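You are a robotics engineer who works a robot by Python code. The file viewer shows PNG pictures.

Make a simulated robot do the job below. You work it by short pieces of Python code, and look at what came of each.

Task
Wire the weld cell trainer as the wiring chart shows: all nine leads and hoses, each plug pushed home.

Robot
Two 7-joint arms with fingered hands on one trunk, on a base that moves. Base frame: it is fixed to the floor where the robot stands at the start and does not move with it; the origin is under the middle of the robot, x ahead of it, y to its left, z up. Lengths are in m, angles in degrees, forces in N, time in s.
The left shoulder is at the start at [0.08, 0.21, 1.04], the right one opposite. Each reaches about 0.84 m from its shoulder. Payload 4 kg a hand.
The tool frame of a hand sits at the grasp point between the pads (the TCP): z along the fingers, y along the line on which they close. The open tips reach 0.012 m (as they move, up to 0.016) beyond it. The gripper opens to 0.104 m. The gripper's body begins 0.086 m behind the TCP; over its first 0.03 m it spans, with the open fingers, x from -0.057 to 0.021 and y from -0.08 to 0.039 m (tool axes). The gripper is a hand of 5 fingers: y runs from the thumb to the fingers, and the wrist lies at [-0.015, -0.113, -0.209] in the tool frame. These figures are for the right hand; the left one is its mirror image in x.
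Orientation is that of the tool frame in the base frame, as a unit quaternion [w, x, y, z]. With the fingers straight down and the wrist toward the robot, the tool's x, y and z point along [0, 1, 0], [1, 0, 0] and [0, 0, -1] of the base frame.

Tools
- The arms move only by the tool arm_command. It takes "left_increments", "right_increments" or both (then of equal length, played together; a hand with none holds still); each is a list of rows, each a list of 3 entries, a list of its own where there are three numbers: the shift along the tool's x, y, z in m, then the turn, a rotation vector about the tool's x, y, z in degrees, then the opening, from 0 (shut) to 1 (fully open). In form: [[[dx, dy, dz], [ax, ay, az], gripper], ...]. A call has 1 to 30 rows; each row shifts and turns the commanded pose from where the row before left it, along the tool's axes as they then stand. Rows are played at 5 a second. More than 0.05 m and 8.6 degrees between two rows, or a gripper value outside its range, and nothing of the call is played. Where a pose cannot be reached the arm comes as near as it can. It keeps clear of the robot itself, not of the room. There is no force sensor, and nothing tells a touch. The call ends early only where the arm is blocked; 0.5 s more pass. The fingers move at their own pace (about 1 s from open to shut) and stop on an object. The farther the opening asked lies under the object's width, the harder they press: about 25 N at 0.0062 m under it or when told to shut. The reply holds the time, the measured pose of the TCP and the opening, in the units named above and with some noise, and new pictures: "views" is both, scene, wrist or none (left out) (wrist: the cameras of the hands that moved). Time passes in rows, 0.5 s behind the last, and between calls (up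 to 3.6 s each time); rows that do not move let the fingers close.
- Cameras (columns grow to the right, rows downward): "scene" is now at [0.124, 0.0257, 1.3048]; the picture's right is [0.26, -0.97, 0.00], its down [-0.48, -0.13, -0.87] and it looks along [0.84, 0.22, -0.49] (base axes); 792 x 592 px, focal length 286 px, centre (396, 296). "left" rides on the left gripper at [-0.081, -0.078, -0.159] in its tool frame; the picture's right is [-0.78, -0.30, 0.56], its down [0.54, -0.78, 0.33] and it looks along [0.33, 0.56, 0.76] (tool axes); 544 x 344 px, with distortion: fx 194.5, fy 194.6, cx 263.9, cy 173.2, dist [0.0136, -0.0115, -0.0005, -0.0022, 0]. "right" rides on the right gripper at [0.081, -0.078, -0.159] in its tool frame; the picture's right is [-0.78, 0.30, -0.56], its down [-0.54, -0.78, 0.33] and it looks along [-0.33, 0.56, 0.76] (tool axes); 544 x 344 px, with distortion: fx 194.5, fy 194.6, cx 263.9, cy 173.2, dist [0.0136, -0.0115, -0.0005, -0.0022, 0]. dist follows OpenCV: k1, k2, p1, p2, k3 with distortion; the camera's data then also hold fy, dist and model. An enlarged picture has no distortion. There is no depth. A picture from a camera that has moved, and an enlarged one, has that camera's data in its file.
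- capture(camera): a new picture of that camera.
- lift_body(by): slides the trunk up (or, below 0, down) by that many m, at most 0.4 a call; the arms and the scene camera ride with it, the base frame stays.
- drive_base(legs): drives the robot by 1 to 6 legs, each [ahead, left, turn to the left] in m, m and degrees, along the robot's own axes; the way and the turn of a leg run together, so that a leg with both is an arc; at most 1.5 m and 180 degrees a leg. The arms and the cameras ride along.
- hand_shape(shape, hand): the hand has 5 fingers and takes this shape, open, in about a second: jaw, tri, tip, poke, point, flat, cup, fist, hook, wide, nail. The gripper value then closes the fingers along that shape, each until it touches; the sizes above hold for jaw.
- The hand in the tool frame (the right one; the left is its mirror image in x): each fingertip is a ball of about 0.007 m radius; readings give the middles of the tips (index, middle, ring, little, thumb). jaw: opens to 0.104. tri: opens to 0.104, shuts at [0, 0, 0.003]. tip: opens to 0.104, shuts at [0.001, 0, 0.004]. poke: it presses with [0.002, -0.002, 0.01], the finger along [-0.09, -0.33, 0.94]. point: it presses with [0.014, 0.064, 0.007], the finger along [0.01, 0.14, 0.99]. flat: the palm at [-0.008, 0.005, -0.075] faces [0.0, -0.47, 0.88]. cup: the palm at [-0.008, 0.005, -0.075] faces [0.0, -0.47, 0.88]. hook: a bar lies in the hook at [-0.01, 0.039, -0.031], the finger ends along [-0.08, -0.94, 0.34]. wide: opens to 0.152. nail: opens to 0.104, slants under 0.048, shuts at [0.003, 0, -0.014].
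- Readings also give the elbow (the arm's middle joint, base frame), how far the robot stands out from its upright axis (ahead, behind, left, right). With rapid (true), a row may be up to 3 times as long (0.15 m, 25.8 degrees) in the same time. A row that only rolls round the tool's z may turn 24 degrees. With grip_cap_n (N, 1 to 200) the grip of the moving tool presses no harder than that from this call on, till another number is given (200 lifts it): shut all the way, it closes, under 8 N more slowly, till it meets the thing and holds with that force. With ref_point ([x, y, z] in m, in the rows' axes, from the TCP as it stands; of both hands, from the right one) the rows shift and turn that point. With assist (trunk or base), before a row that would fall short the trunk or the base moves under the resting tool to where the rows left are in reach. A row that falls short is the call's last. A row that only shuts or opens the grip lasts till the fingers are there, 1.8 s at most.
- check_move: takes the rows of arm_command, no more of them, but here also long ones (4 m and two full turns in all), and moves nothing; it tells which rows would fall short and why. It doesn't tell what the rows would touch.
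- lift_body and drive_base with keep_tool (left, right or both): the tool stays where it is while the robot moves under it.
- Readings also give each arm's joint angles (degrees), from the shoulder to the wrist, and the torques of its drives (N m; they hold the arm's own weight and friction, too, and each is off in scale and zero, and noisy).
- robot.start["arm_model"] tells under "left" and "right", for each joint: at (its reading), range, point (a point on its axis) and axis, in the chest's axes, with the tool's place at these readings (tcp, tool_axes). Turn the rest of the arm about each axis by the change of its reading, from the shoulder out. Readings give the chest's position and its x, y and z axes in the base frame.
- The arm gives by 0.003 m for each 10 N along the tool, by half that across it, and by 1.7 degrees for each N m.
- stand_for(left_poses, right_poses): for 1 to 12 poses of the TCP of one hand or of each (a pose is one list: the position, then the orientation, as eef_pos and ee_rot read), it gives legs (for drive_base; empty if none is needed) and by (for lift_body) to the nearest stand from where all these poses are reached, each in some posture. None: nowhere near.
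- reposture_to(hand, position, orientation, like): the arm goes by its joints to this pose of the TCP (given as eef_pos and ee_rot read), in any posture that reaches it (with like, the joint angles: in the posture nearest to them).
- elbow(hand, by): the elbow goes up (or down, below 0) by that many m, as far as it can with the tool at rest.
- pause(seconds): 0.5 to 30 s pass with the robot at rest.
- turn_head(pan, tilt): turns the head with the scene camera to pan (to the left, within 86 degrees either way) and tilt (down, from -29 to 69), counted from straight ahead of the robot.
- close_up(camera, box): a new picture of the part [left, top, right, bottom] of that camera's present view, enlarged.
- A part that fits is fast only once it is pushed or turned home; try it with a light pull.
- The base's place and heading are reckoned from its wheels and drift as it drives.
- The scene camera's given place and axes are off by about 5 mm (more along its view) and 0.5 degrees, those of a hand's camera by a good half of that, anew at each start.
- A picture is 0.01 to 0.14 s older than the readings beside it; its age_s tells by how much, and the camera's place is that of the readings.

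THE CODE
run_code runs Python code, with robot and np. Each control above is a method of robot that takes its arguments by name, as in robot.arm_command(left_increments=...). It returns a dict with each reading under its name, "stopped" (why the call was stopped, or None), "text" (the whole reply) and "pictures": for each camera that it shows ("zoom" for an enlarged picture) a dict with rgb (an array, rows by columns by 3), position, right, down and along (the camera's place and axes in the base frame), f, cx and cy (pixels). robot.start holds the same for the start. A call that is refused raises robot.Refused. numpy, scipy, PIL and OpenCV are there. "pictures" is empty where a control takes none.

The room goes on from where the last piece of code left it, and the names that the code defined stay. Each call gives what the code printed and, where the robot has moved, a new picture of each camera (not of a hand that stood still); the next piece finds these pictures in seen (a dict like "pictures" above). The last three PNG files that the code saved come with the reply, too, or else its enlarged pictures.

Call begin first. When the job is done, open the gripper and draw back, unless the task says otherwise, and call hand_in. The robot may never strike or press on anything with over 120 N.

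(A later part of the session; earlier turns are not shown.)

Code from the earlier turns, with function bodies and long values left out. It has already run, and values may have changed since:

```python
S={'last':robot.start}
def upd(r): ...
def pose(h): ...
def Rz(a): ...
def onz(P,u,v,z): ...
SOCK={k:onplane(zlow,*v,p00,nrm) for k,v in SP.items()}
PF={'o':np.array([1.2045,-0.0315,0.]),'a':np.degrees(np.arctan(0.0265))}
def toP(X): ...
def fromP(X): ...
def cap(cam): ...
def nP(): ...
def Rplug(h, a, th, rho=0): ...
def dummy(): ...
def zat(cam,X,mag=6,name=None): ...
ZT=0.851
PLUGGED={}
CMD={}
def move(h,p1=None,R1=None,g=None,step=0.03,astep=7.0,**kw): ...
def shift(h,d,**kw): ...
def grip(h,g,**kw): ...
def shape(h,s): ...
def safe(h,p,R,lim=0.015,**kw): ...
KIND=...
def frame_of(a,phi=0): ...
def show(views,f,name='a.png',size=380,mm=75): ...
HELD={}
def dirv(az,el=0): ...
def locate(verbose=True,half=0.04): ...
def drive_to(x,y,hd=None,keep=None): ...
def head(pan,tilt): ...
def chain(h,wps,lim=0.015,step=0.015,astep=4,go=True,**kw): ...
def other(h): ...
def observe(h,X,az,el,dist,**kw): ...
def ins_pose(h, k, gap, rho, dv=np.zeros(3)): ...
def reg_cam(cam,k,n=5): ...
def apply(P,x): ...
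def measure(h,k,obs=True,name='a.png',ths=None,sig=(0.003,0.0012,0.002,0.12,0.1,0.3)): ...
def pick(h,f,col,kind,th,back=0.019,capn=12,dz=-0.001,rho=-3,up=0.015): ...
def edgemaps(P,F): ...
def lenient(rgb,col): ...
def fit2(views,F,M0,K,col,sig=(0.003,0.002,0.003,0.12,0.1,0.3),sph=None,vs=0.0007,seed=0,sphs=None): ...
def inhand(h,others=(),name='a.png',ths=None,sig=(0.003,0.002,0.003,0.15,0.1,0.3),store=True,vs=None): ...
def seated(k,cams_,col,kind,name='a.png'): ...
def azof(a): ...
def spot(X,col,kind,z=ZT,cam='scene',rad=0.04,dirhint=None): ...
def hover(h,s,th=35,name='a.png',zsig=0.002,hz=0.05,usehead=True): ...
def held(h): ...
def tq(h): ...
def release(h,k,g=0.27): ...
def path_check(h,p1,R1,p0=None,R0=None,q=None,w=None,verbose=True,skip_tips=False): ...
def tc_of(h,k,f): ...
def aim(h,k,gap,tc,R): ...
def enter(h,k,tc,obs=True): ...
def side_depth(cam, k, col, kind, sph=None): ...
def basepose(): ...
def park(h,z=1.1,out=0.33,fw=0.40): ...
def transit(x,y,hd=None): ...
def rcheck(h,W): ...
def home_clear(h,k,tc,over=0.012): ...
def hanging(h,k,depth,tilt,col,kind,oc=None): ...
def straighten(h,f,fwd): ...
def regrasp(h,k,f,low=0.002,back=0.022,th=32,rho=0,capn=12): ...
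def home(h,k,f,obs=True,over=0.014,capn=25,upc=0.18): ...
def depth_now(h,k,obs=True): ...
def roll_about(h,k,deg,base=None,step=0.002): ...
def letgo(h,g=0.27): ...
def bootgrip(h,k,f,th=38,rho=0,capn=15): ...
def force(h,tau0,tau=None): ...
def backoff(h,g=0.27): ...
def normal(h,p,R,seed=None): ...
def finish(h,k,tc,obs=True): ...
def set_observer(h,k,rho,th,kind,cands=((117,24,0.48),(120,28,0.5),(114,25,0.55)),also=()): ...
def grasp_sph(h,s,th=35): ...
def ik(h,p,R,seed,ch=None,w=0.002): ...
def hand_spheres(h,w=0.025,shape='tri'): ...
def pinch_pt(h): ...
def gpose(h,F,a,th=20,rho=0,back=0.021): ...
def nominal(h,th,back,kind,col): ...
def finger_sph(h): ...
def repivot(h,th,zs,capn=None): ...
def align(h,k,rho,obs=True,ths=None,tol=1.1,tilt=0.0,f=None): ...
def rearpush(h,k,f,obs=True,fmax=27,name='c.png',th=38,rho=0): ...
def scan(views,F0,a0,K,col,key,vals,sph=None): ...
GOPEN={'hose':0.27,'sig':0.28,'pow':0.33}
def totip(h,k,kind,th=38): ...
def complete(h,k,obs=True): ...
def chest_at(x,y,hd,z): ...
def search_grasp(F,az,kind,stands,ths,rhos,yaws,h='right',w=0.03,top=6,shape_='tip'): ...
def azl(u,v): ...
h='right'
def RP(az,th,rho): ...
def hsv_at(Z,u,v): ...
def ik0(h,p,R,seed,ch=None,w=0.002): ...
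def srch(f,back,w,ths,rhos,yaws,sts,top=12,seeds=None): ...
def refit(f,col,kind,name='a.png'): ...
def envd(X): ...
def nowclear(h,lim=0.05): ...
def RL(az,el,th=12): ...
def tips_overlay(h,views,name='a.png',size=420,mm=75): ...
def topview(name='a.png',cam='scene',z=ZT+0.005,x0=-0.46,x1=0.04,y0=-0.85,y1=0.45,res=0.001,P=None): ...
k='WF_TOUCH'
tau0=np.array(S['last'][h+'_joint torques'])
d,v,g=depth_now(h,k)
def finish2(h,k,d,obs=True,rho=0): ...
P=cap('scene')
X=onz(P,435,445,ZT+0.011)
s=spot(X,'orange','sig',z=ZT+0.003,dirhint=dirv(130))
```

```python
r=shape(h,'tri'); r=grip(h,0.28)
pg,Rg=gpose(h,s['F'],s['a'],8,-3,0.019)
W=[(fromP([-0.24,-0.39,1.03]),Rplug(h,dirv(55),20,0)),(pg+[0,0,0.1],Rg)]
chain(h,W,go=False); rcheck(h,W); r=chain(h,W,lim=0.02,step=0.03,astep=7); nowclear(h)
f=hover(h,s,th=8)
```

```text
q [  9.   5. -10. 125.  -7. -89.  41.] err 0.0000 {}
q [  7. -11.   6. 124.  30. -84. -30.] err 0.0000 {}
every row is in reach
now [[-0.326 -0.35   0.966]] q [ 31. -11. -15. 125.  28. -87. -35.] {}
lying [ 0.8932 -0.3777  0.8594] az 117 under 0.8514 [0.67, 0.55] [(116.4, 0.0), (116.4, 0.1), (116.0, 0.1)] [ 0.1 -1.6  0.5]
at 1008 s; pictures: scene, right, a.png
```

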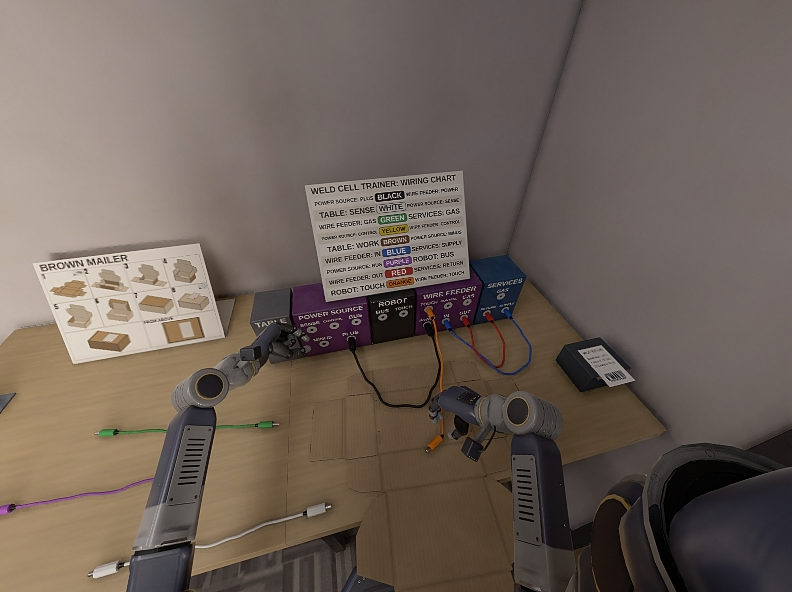

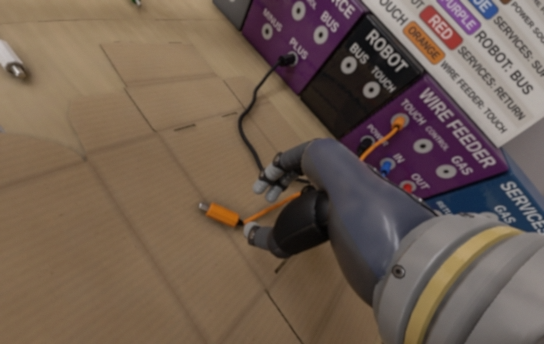

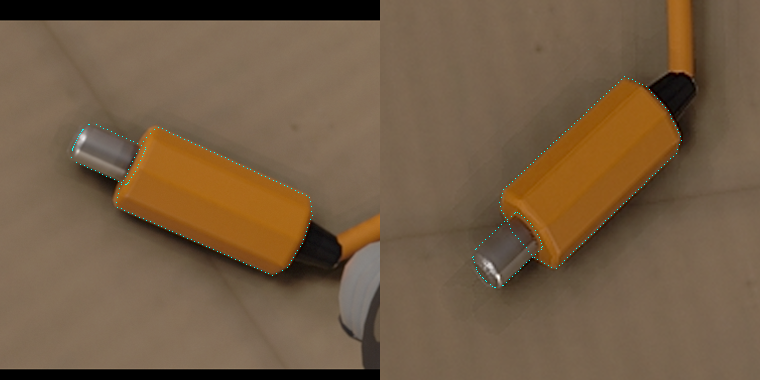

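```python
def pick2(h,f,col,kind,th=8,back=0.021,capn=10,dz=-0.0008,rho=-4,up=0.02,yaw=0):
    a=f['a'].copy(); a[2]=0; a/=np.linalg.norm(a); Rg=Rplug(h,Rz(yaw)@a,th,rho); pg=f['F']-back*a-Rg@pinch_pt(h)
    r=safe(h,pg+[0,0,0.03],Rg,lim=0.006,step=0.025); r=move(h,pg+[0,0,0.008],Rg,step=0.008); tau0=np.array(r[h+'_joint torques'])
    r=move(h,pg+[0,0,dz],Rg,step=0.003,learn=False); e=pose(h)[0]-pg; print('at grasp',(e*1000).round(1),'z %.4f'%(pose(h)[0]+Rg@pinch_pt(h))[2],'F',force(h,tau0))
    r=grip(h,0.0,grip_cap_n=capn); r=upd(robot.pause(seconds=0.6)); print('width',r[h+'_grip_width'])
    nominal(h,th,back,kind,col); r=shift(h,[0,0,up],step=0.005); print('width',r[h+'_grip_width']); return r
r=pick2(h,f,'orange','sig'); f=inhand(h,['scene'],ths=[8,16]); tips_overlay(h,f['views'],'b.png')
```

```text
at grasp [-0.2 -0.2  4.1] z 0.8634 F [ 1.8  0.7 -9.1]
width 0.0068
width 0.0073
in hand theta 3.9 yaw -0.0 vs pinch (fwd,side,up) [19.3  3.5 -2.3] tip moved [-0.9 -1.8  0.1] [0.49, 0.49] [(84.1, 0.0), (83.8, 0.4), (83.7, 0.2)]
at 1014 s; pictures: scene, right, a.png, b.png
```

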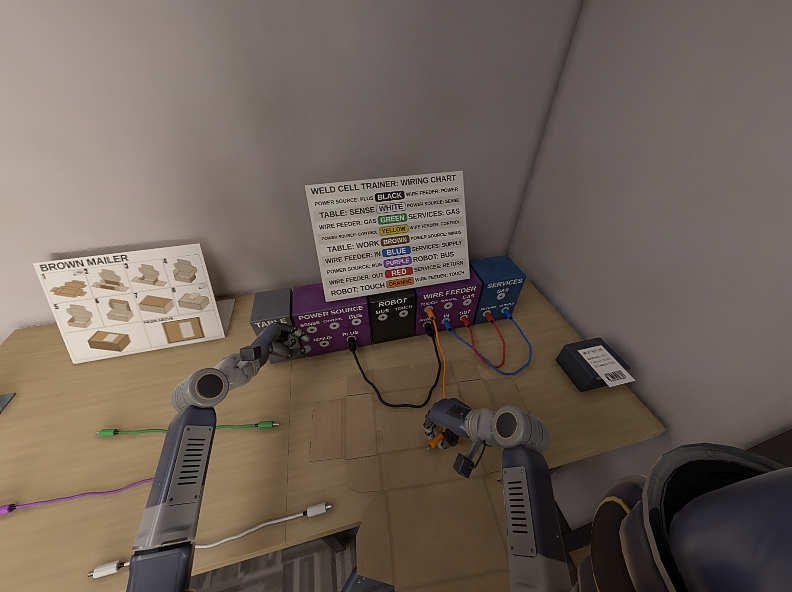

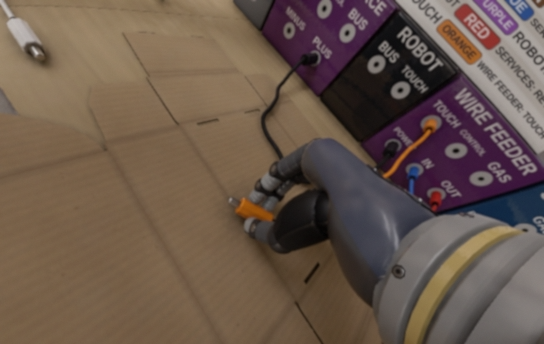

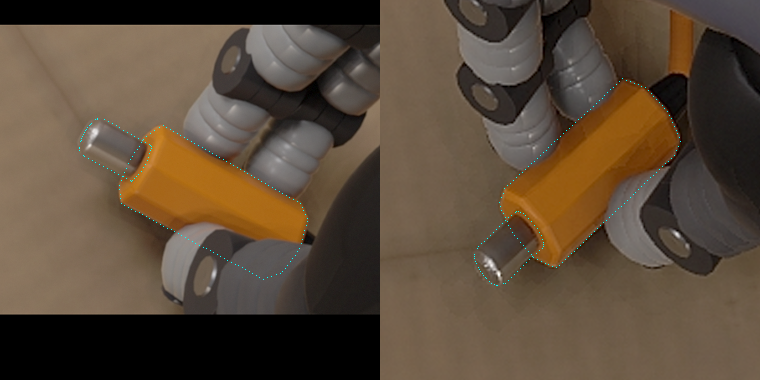

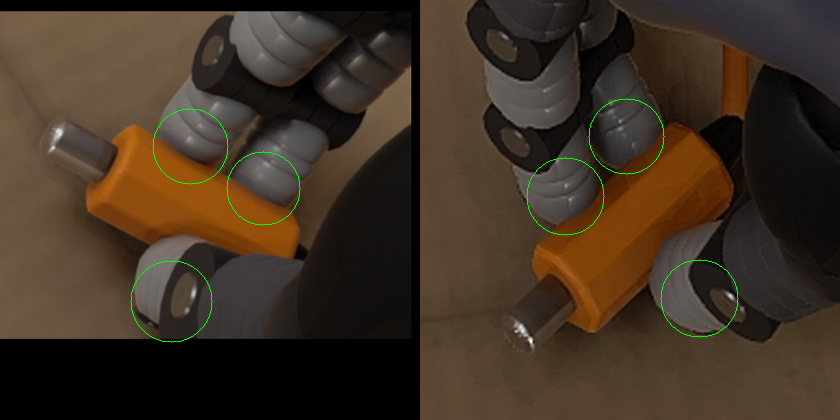

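```python
k='R_TOUCH'
W=[(fromP([-0.30,-0.32,0.925]),Rplug(h,dirv(90),10,-2)),(fromP([-0.235,-0.315,0.965]),Rplug(h,dirv(50),10,0)),(fromP([-0.17,-0.335,0.985]),Rplug(h,dirv(18,3),10,0)),(fromP([-0.12,-0.35,0.985]),Rplug(h,dirv(2,3),10,0))]
chain(h,W,go=False); rcheck(h,W)
r=chain(h,W[:2],lim=0.015,step=0.015,astep=5); held(h); print(r['right_grip_width'])
r=chain(h,W[2:],lim=0.015,step=0.015,astep=5); held(h); nowclear(h); print(r['right_grip_width'])
set_observer(h,k,0,10,'sig')
f=inhand(h,['left'],ths=[5,12,20]); tips_overlay(h,f['views'],'b.png')
```

```text
q [ 18. -17. -21. 120.   3. -65.   2.] err 0.0000 {'table': 0.034, 'card': 0.03}
q [ -5.   8. -22. 110. -27. -92.  63.] err 0.0000 {}
q [ -13.   27.  -15.   90.  -34. -106.   90.] err 0.0000 {}
q [ -15.   39.  -10.   70.  -35. -108.  103.] err 0.0000 {}
every row is in reach
0.0072
now [[-0.118 -0.348  0.985]] q [   1.   44.  -40.   71.  -14. -113.  115.] {}
0.0054
home pose q [-17.  62.   1.  27. -39. -91. 108.] err 0.0000 {'panel': 0.005, 'chart': 0.023, 'plugs': 0.032}
obs [ 1.1295 -0.0573  1.0212] [ 40.  22. -29.  84.  62. -57.  -6.] clear 0.040 gap 0.206 (-30, 0.8) los 0.004
in hand theta 8.3 yaw 1.4 vs pinch (fwd,side,up) [20.  -1.5 -1.1] tip moved [ 0.7 -4.4  1.3] [0.54, 0.58] [(83.6, 0.0), (83.3, 0.1), (83.1, 0.3)]
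at 1021 s; pictures: scene, right, left, a.png, b.png
```

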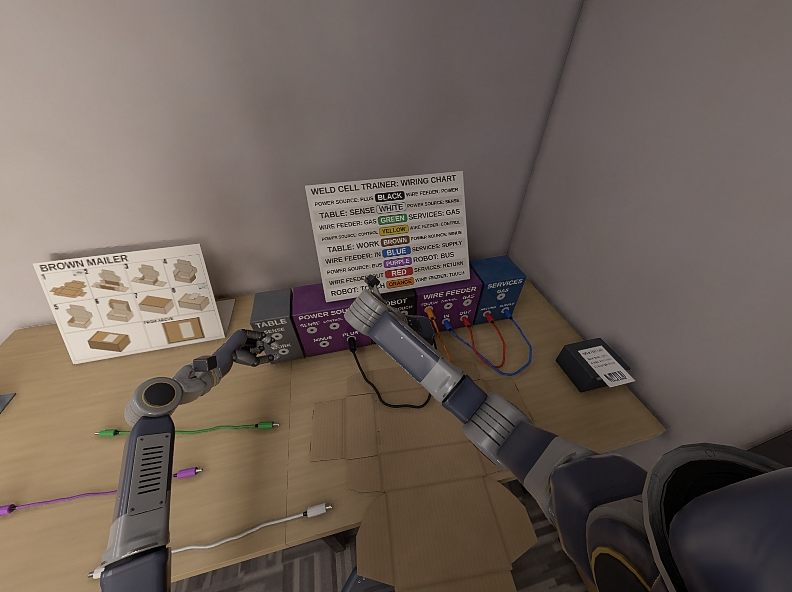

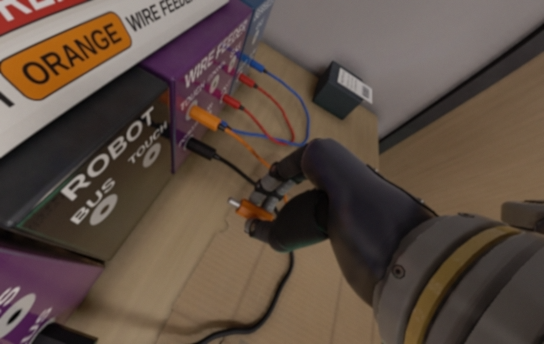

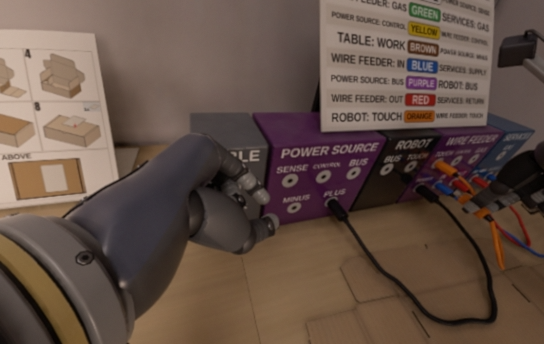

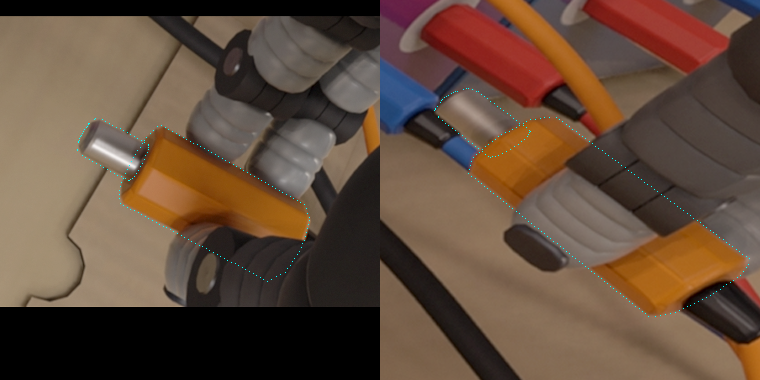

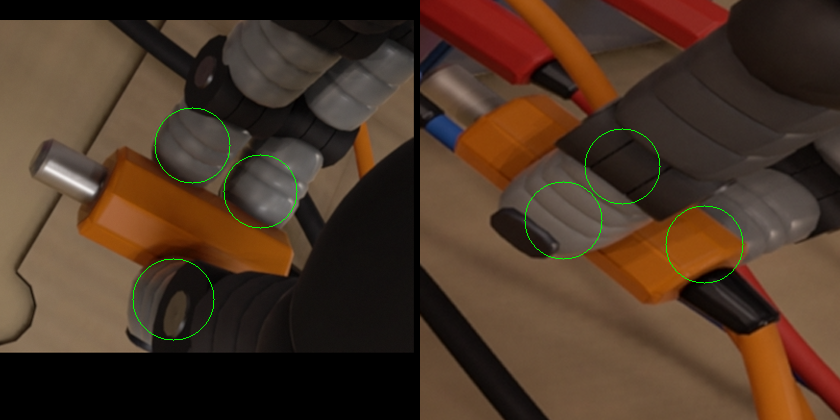

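```python
def held(h):
    if S['last'][h+'_grip_width']<0.0022: raise Exception('plug lost')
r=drive_to(0.548,-0.145,keep='both'); locate(); nowclear(h); print(r['right_grip_width'])
p,R=ins_pose(h,k,0.025,0); r=safe(h,p,R,lim=0.012,step=0.01,astep=3); held(h)
tc,f=align(h,k,0,ths=[8,14]); home_clear(h,k,tc,over=0.0)
if np.hypot(*f['err'][1:])<0.0018: f=enter(h,k,tc)
```

```text
base [0.5476, -0.1464, -0.5]
located 7 shift [-0.2 -0.9] 0.0 dz 0.1 res 0.5 {'o': array([ 1.2198, -0.041 ,  0.    ]), 'a': np.float64(1.1294398702335218)}
now [[-0.119 -0.351  0.983]] q [  15.   40.  -41.   78.  -15. -110.  106.] {}
0.0062
in hand theta 7.8 yaw 1.1 vs pinch (fwd,side,up) [19.3 -1.2 -2.8] tip moved [-0.9  0.1  1.3] [0.63, 0.6] [(89.7, 0.0), (89.6, 0.1), (89.0, 0.6)]
R_TOUCH tip (in,left,up) mm [-23.4  -0.4   1.4] axis left 0.4 up 0.4 deg | rings 0 0 3 0.2 bias [0. 0. 0.] landing [ 1.2 -0.2  1.4] w 0.0062
in hand theta 8.0 yaw 1.1 vs pinch (fwd,side,up) [19.2 -1.3 -1.7] tip moved [ 0.  -0.1 -1. ] [0.64, 0.5] [(84.7, 0.0), (84.7, 0.1), (84.7, 0.1)]
R_TOUCH tip (in,left,up) mm [-12.    1.    1.3] axis left 0.5 up 0.5 deg | rings 0 0 3 0.2 bias [0. 0. 0.] landing [-0.3  0.6  0.4] w 0.0062
in hand theta 9.0 yaw 3.2 vs pinch (fwd,side,up) [18.9 -1.8 -1. ] tip moved [-0.2  0.7 -0.2] [0.34, 0.48] [(59.3, 0.0), (59.3, 0.2), (59.2, 0.1)]
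R_TOUCH tip (in,left,up) mm [-4.4 -0.5 -0.6] axis left -2.2 up -0.9 deg | rings 0 0 3 0.1 bias [0. 0. 0.] landing [ 0.2  0.4 -0.5] w 0.0062
at home: q [  3.  59. -31.  39. -12. -94. 104.] err 0.0000 {'chart': 0.021, 'plugs': 0.021, 'panel(body)': 0.017}
in hand theta 7.3 yaw -1.1 vs pinch (fwd,side,up) [19.4 -0.9 -2.4] tip moved [-0.8 -0.7  0.6] [0.26, 0.38] [(42.5, 0.0), (42.5, 0.2), (42.4, 0.5)]
R_TOUCH tip (in,left,up) mm [ 4.1  0.1 -0.8] axis left 2.2 up 0.7 deg | rings 0 0 3 0.2 bias [0. 0. 0.] landing [-1.5 -0.1 -0.1] w 0.005
at 1028 s; pictures: scene, right, a.png, b.png
```

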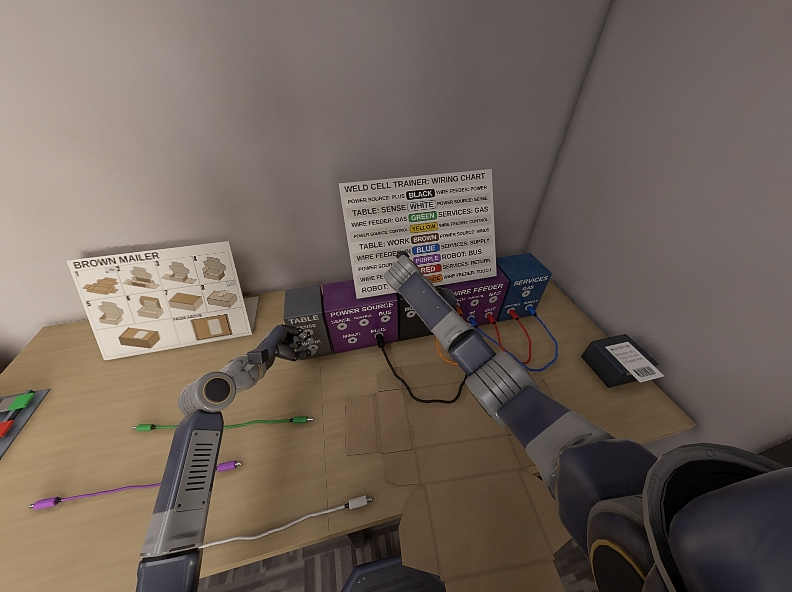

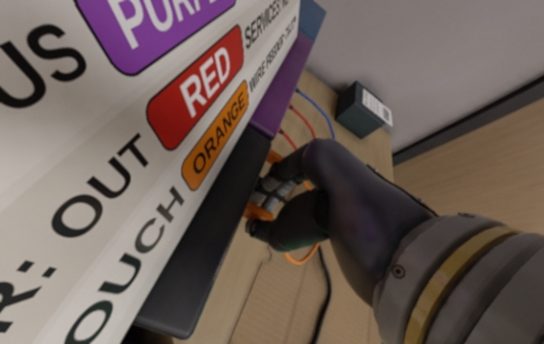

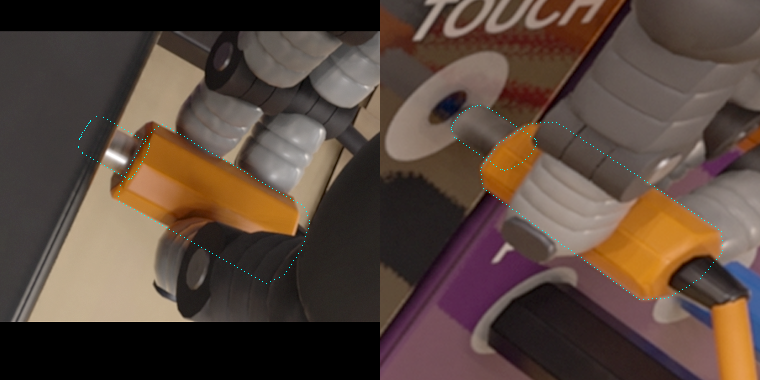

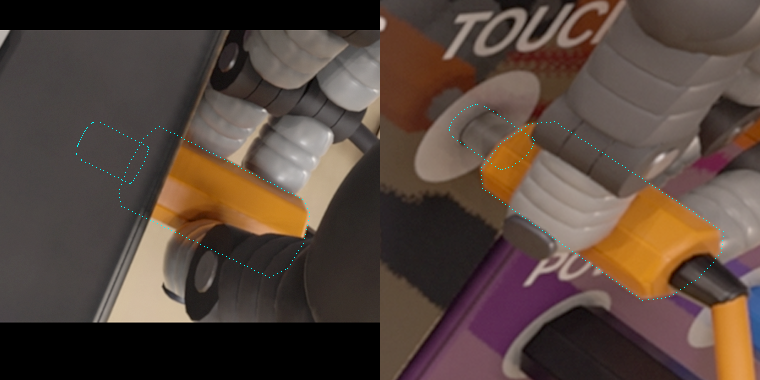

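```python
def toclick(h,k,obs=True,steps=(0.003,0.0025,0.0025)):
    for dd in steps:
        d,v,g=depth_now(h,k,obs); print('shoulder %.1f'%d,g['q'],'lag %.1f'%((CMD[h][0]-pose(h)[0])@nP()*1000),S['last'][h+'_grip_width'])
        if d>-6.9: return d
        r=shift(h,nP()*dd,step=0.002,learn=False)
    d,v,g=depth_now(h,k,obs); print('shoulder %.1f'%d,g['q']); return d
d=toclick(h,k); finish2(h,k,d)
```

```text
shoulder -8.7 [0.36] lag 1.5 0.005
shoulder -6.3 [0.38] lag 2.5 0.0053
tip [ 6.8 -0.5 -1.7] axis [-0.3 -1.6] [0.54, 0.54] [(101.6, 0.0), (101.3, 0.3), (100.9, 0.6)] bias [ 0.7  0.5 -1.2]
landed [ 0.2 -0.4  0.2]
w 0.0
  shoulder -0.7 [0.47] F [ 8.2  2.7 -0.7] [-3.5 -1.7 -0.5] 0.0
  shoulder -0.5 [0.44] F [16.5  3.7 -1.5] [-8.2 -2.4  1. ] 0.0
  shoulder -0.3 [0.43] F [23.8  3.9 -1.2] [-12.7  -3.5   1.2] 0.0
R_TOUCH shoulder (in,left,up) mm [-1.4 -0.3 -0.1] [0.49, 0.46] [(87.5, 0.0), (87.2, 0.2), (86.7, 0.2)]
at 1054 s; pictures: scene, right, a.png, c.png, b.png
```

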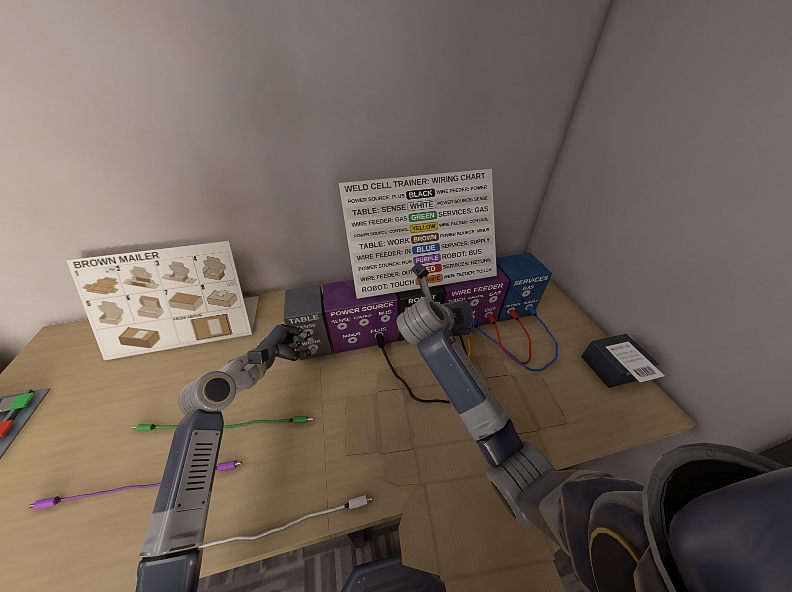

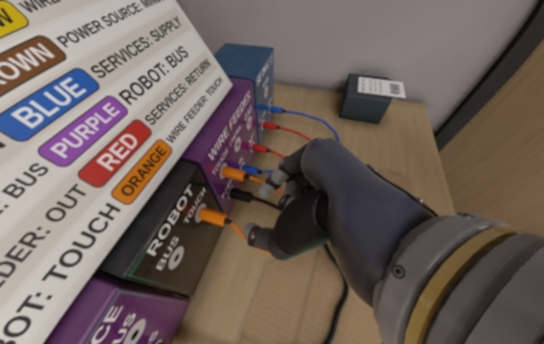

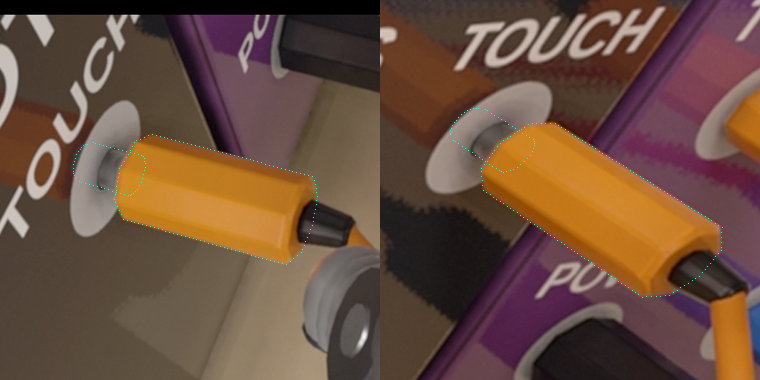

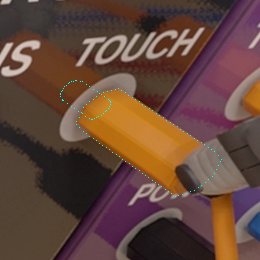

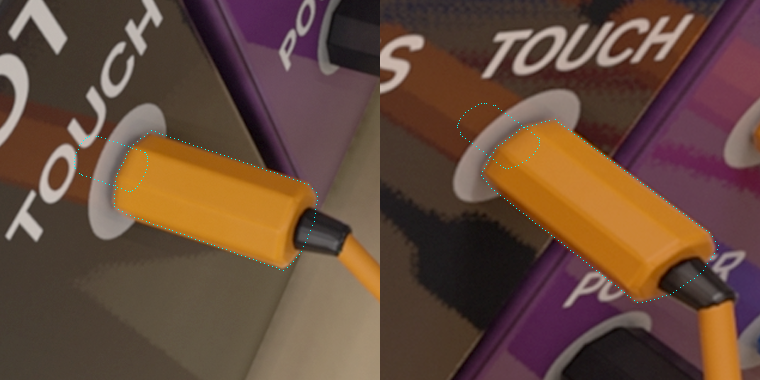

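```python
def seat2(k,cams_,col,kind,name='a.png'):
    K=KIND[kind]; vs=[]
    for c in cams_:
        x,n,e=reg_cam(c,k); vs.append(apply(zat(c,SOCK[k]-nP()*0.018,6),x))
    f=fit2(vs,SOCK[k]-nP()*0.0005,frame_of(nP()),dict(K,l=0.0026),col,sig=(0.002,0.001,0.001,0.08,0.08,0.4)); f['K']=K; Rp=Rz(PF['a'])
    e=Rp.T@(f['F']-SOCK[k]); print(k,'shoulder (in,left,up) mm',(e*1000).round(1),'axis left,up',np.degrees(Rp.T@f['a'])[1:].round(1),f['q'],f['alt'][0])
    if name: show(vs,f,name,size=500,mm=65)
    f['bias']=np.zeros(3); return f
f1=seat2('R_TOUCH',['right','left'],'orange','sig'); f2=seat2('WF_TOUCH',['right','left'],'orange','sig','b.png')
```

```text
R_TOUCH shoulder (in,left,up) mm [-1.  -0.6 -0.9] axis left,up [-2.2  1.9] [0.5, 0.47] (91.8, 0.0)
WF_TOUCH shoulder (in,left,up) mm [-0.2 -0.5 -1. ] axis left,up [-1.1  0.4] [0.48, 0.47] (90.2, 0.0)
at 1054 s; pictures: a.png, b.png
```

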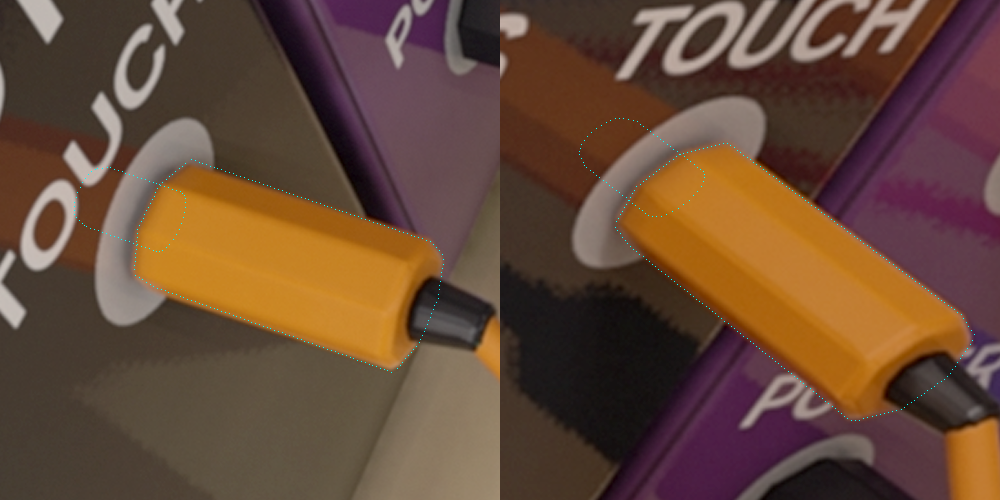

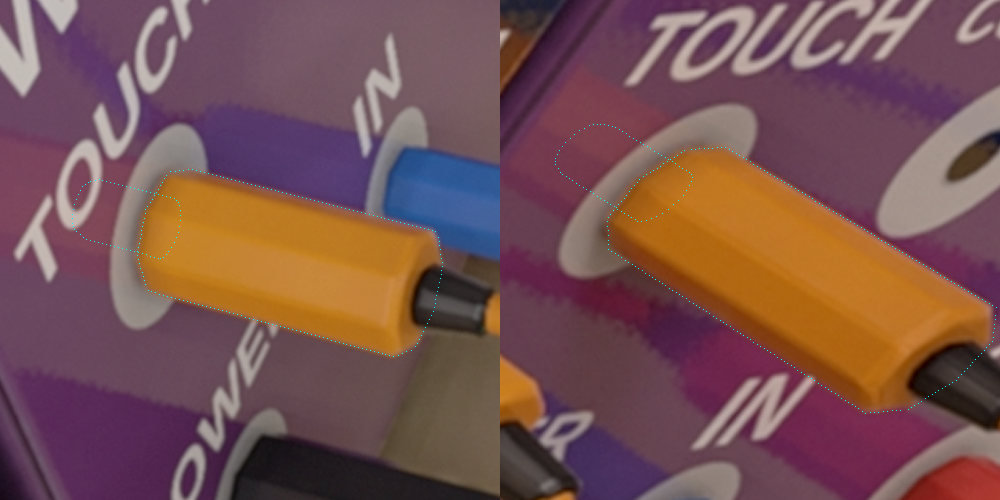

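```python
def backoff(h,g=0.27):
    e=pose(h)[0]-CMD[h][0]; r=shift(h,e*0.9+nP()*0.0012,step=0.004,learn=False); print('  relaxed lag',((CMD[h][0]-pose(h)[0])*1000).round(1))
    r=grip(h,g); r=shift(h,[-0.008,0,0.03],step=0.01); r=shift(h,[-0.04,0,0.03],step=0.02)
def repush(h,k,f,obs=True,fmax=24,th=38,rho=0):
    m=1 if h=='right' else -1; bootgrip(h,k,f,th,rho); tau0=np.array(S['last'][h+'_joint torques']); lead=np.array([0,0.2*m,0.15])
    for dd in (0.006,0.005,0.004,0.004,0.004):
        r=shift(h,(nP()+lead)*dd,step=0.0025,learn=False); Fo=force(h,tau0)
        d,v,g=depth_now(h,k,obs); print('  shoulder %.1f'%d,g['q'],'F',Fo,((pose(h)[0]-CMD[h][0])*1000).round(1),S['last'][h+'_grip_width'])
        if Fo[0]>fmax-5 or r['stopped'] or S['last'][h+'_grip_width']>0.012: break
    backoff(h,GOPEN[HELD[h][0]])
repush(h,k,f1); f1=seat2('R_TOUCH',['right','left'],'orange','sig')
```

```text
landed [ 0.7  1.  -0.4]
w 0.0043
  shoulder -0.7 [0.45] F [ 9.7 -0.3  0.4] [-4.7 -0.5 -0.1] 0.0043
  shoulder -0.8 [0.47] F [15.5  0.5 -1.7] [-5.5 -2.7 -1. ] 0.0044
  shoulder -0.7 [0.47] F [20.3  1.6 -1.1] [-8.9 -2.8 -0.3] 0.0044
  relaxed lag [ 4.2  0.9 -0.1]
R_TOUCH shoulder (in,left,up) mm [-0.1 -0.3 -1. ] axis left,up [-0.7 -0.3] [0.51, 0.44] (90.0, 0.0)
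at 1066 s; pictures: scene, right, a.png
```

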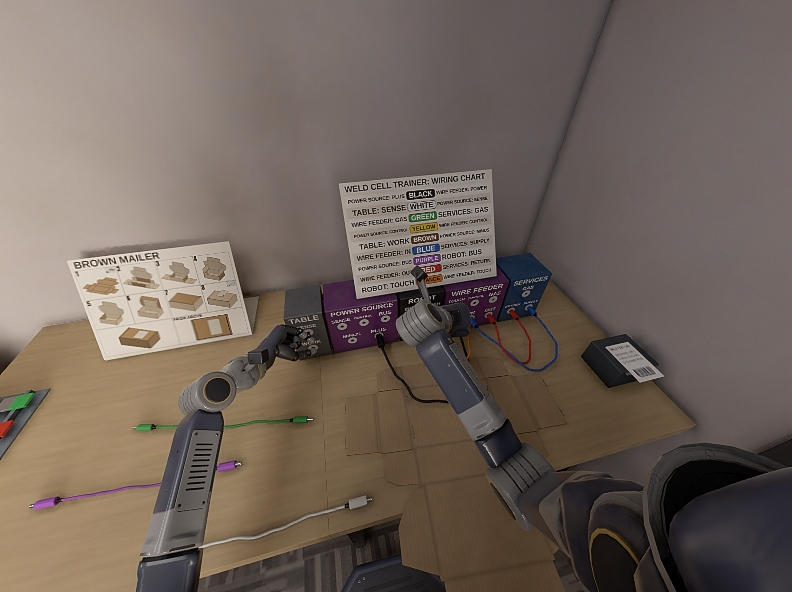

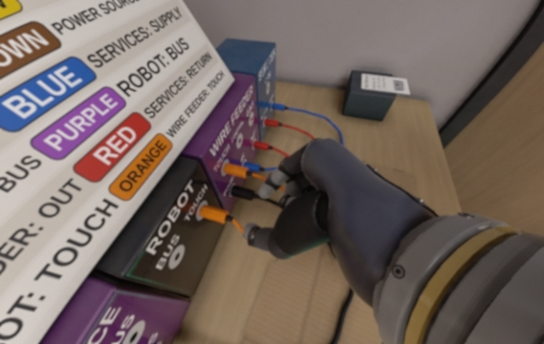

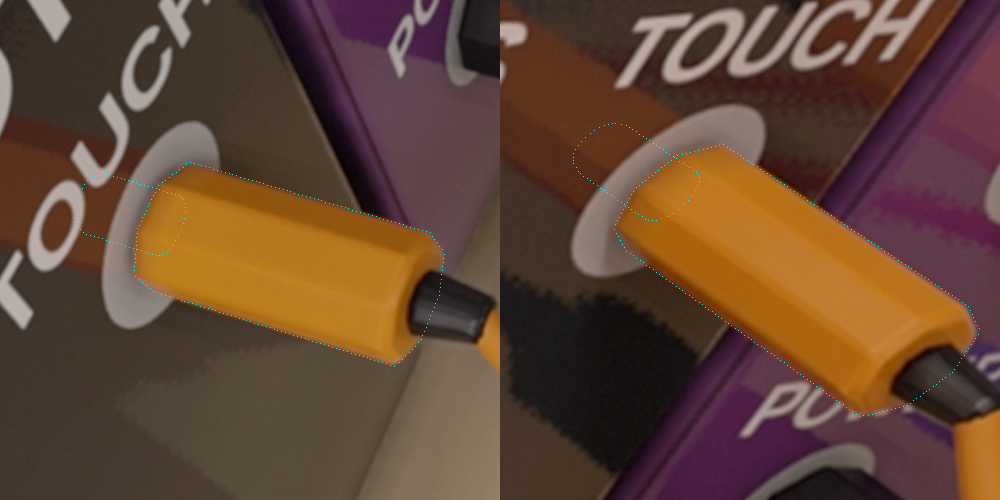

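```python
r=shift('left',[-0.06,0.08,0.10]); r=park('left',z=1.15,out=0.3)
r=shift('right',[-0.06,0,0.08]); r=park('right',z=1.15)
r=transit(0.5,0.48,0); r=head(-30,45); locate()
P=cap('scene'); s=spot(fromP([-0.108,0.435,ZT+0.007]),'green','hose',dirhint=dirv(85)); print(toP(s['F'])); topview(y0=-0.5,y1=0.8)
```

```text
base [0.501, 0.4869, -0.8]
located 10 shift [-1.4 -2.2] -0.16 dz -0.1 res 0.3 {'o': array([ 1.2184, -0.0431,  0.    ]), 'a': np.float64(0.9658822963085281)}
spot [1.1    0.3865 0.8583] az 80 score 0.85
[[-0.1112  0.4315  0.8583]]
at 1080 s; pictures: scene, right, left, a.png
```

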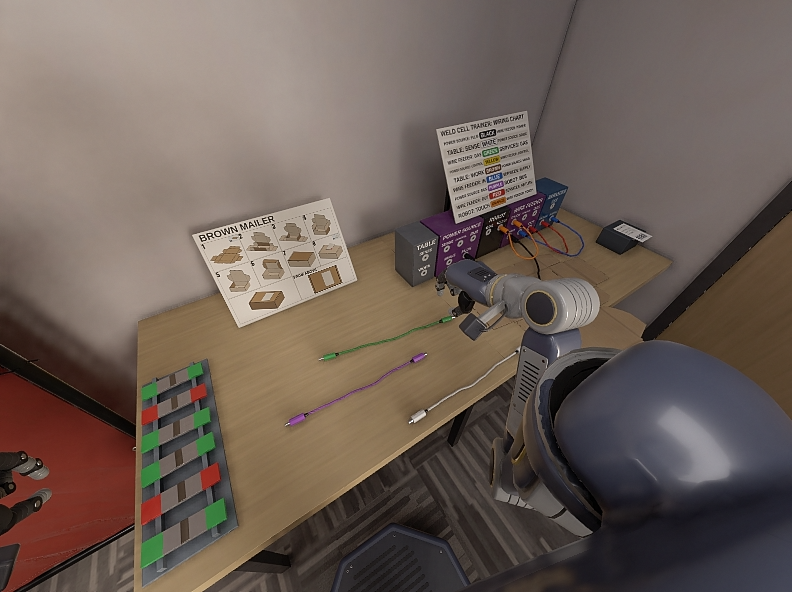

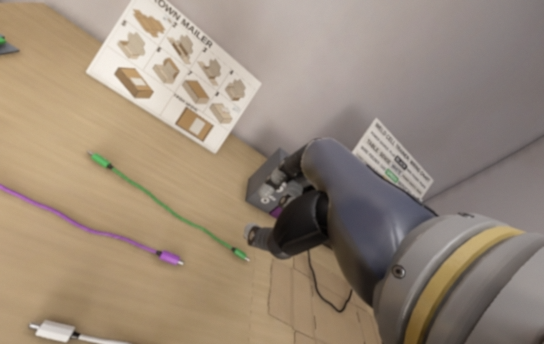

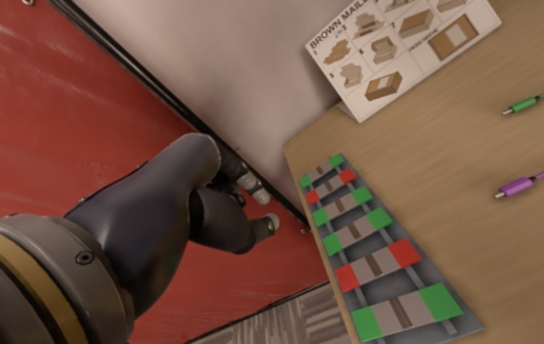

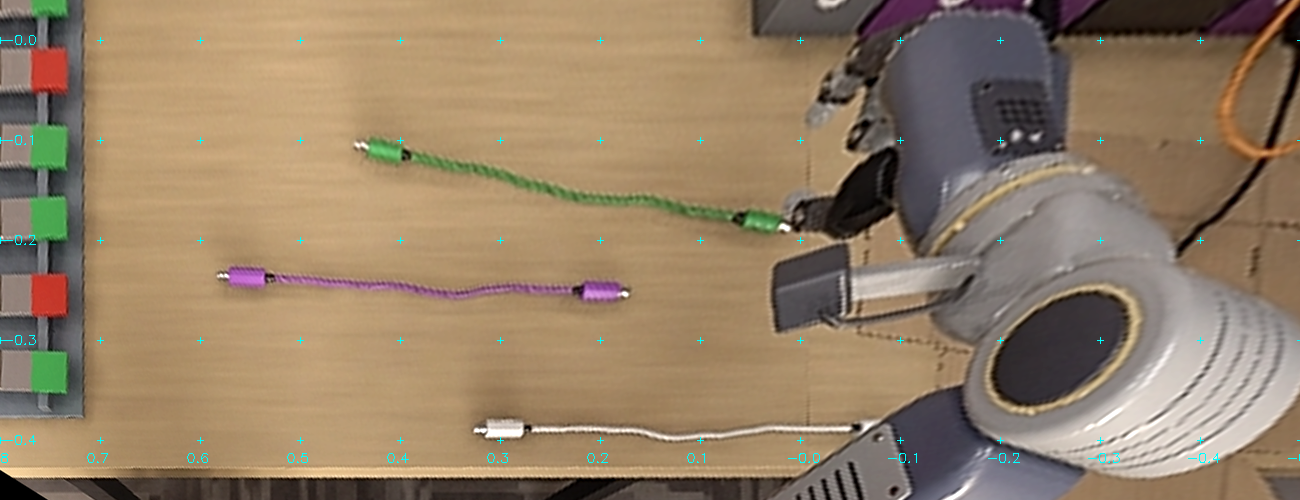

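```python
r=shape(h,'tri'); r=grip(h,0.27)
f=hover(h,s,th=10,zsig=0.0005); f['F'][2]=ZT+0.0073; nowclear(h)
r=pick2(h,f,'green','hose',th=10,back=0.02,dz=-0.0018); f=inhand(h,['scene'],ths=[8,16],name='b.png')
```

```text
lying [1.1012 0.3877 0.8583] az 79 under 0.8510 [0.7, 0.61] [(125.5, 0.0), (125.4, 0.1), (125.4, 0.2)] [-0.7 -1.5  0.1]
now [[-0.121  0.397  0.91 ]] q [ 20.  26. -40.  79.   4. -60.  35.] {'table': 0.048}
at grasp [0.  0.2 2.6] z 0.8609 F [ 0.8 -0.4 -4.5]
width 0.0094
width 0.0082
in hand theta 8.7 yaw -3.1 vs pinch (fwd,side,up) [19.4  2.8 -0.1] tip moved [-0.5 -2.1 -0.4] [0.41, 0.61] [(63.1, 0.0), (56.8, 4.4), (55.1, 2.6)]
at 1092 s; pictures: scene, right, a.png, b.png
```

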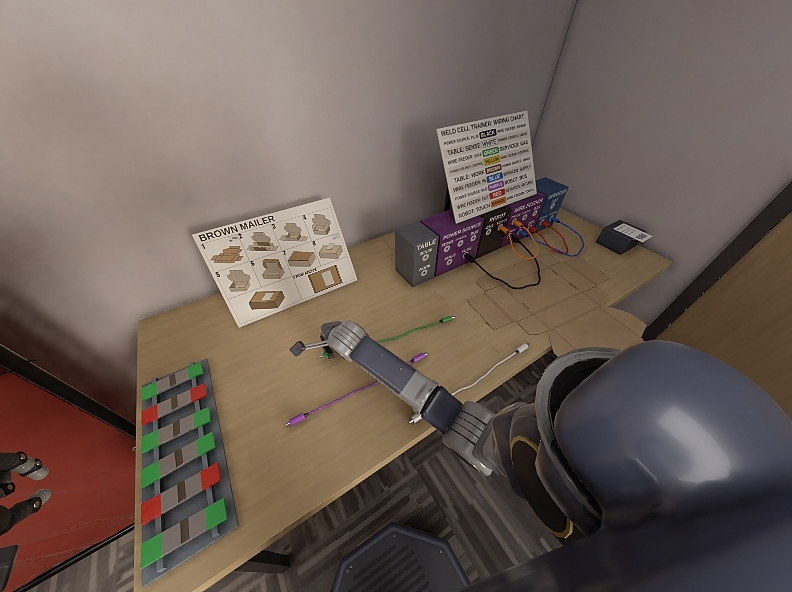

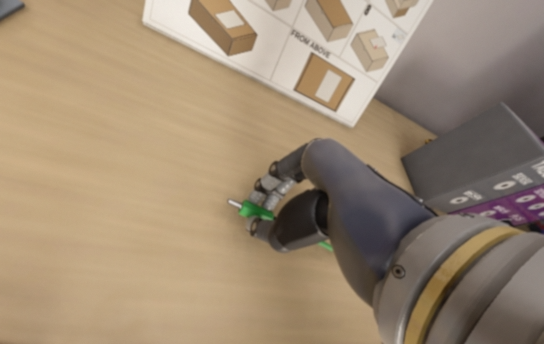

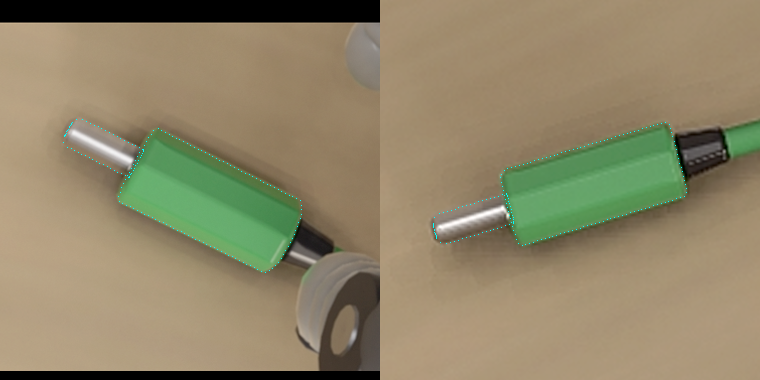

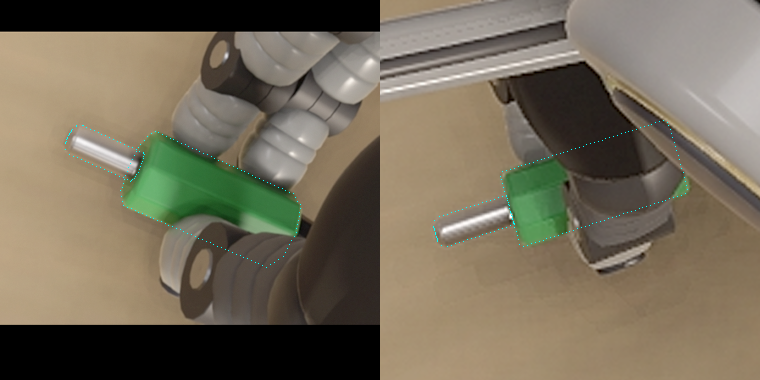

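```python
W=[(fromP([-0.12,0.395,0.93]),RL(79,14,10)),(fromP([-0.135,0.355,1.03]),RL(76,38,10)),(fromP([-0.15,0.295,1.14]),RL(68,57,10)),(fromP([-0.165,0.225,1.245]),RL(56,70,10)),(fromP([-0.17,0.15,1.335]),RL(42,77,10))]
chain(h,W,go=False); rcheck(h,W)
r=chain(h,W[:3],lim=0.015,step=0.015,astep=4); held(h); print(r['right_grip_width'])
r=chain(h,W[3:],lim=0.015,step=0.015,astep=4); held(h); print(r['right_grip_width']); nowclear(h); r=head(-35,30); dummy()
```

```text
q [ 16.  24. -23.  80.  18. -60.  25.] err 0.0000 {'table': 0.041}
q [ 18.  22.  -4.  90.  41. -69.  17.] err 0.0000 {}
q [ 20.  24.  10.  98.  54. -77.  26.] err 0.0000 {}
q [ 23.  30.  17. 105.  55. -79.  41.] err 0.0000 {}
q [ 26.  41.  20. 106.  47. -78.  55.] err 0.0000 {}
every row is in reach
0.0082
0.0089
now [[-0.168  0.148  1.335]] q [ 47.  40.  -5. 106.  54. -68.  63.] {}
at 1103 s; pictures: scene, right, x.png
```

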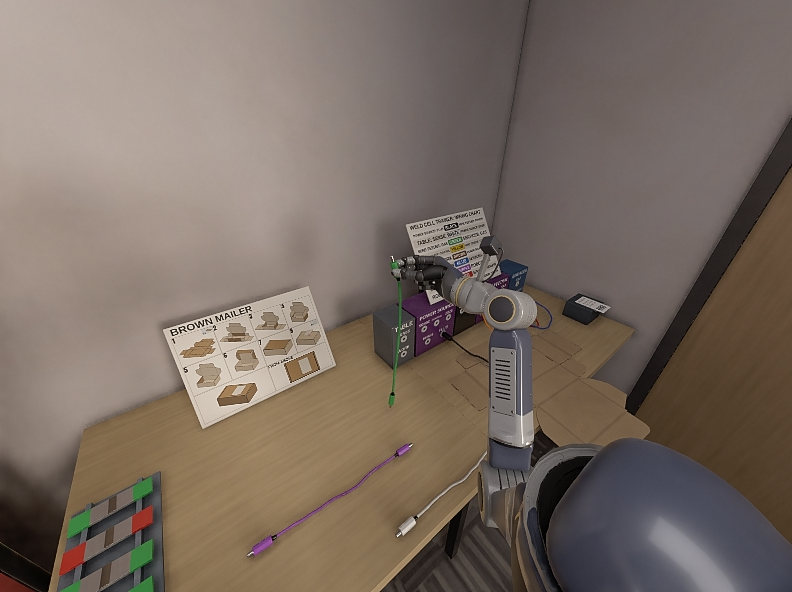

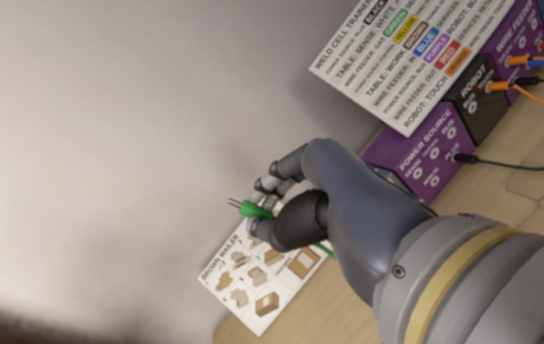

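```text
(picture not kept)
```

```python
r=drive_to(0.38,0.48); r=drive_to(0.38,-0.13); held(h); r=head(-30,40); locate(); nowclear(h); print(r['right_grip_width'])
W=[(fromP([-0.295,-0.465,1.285]),RL(25,76,10)),(fromP([-0.293,-0.51,1.25]),RL(10,74,10)),(fromP([-0.283,-0.575,1.21]),RL(0,68,10)),(fromP([-0.25,-0.635,1.155]),RL(-8,56,10))]
chain(h,W,go=False); rcheck(h,W)
r=chain(h,W,lim=0.02,step=0.012,astep=4); held(h); nowclear(h); r=head(-35,42); topview()
```

```text
base [0.3864, 0.48, -1.3]
base [0.3742, -0.1295, -1.2]
located 10 shift [-1.4 -1.1] -0.1 dz 0.0 res 0.6 {'o': array([ 1.217 , -0.0443,  0.    ]), 'a': np.float64(0.8705023601968755)}
now [[-0.303 -0.466  1.334]] q [ 47.  40.  -5. 106.  54. -68.  63.] {}
0.0075
q [ 32.  26.   0. 115.  25. -57.  72.] err 0.0000 {}
q [ 22.  22.   6. 113.   3. -50.  82.] err 0.0000 {}
q [ 21.  25.  11. 103.  -9. -48.  85.] err 0.0000 {}
q [ 20.  35.  12.  86. -23. -50.  88.] err 0.0000 {}
every row is in reach
now [[-0.248 -0.634  1.156]] q [ 31.  34.  -3.  86. -20. -52.  95.] {}
at 1123 s; pictures: scene, right, left, a.png
```

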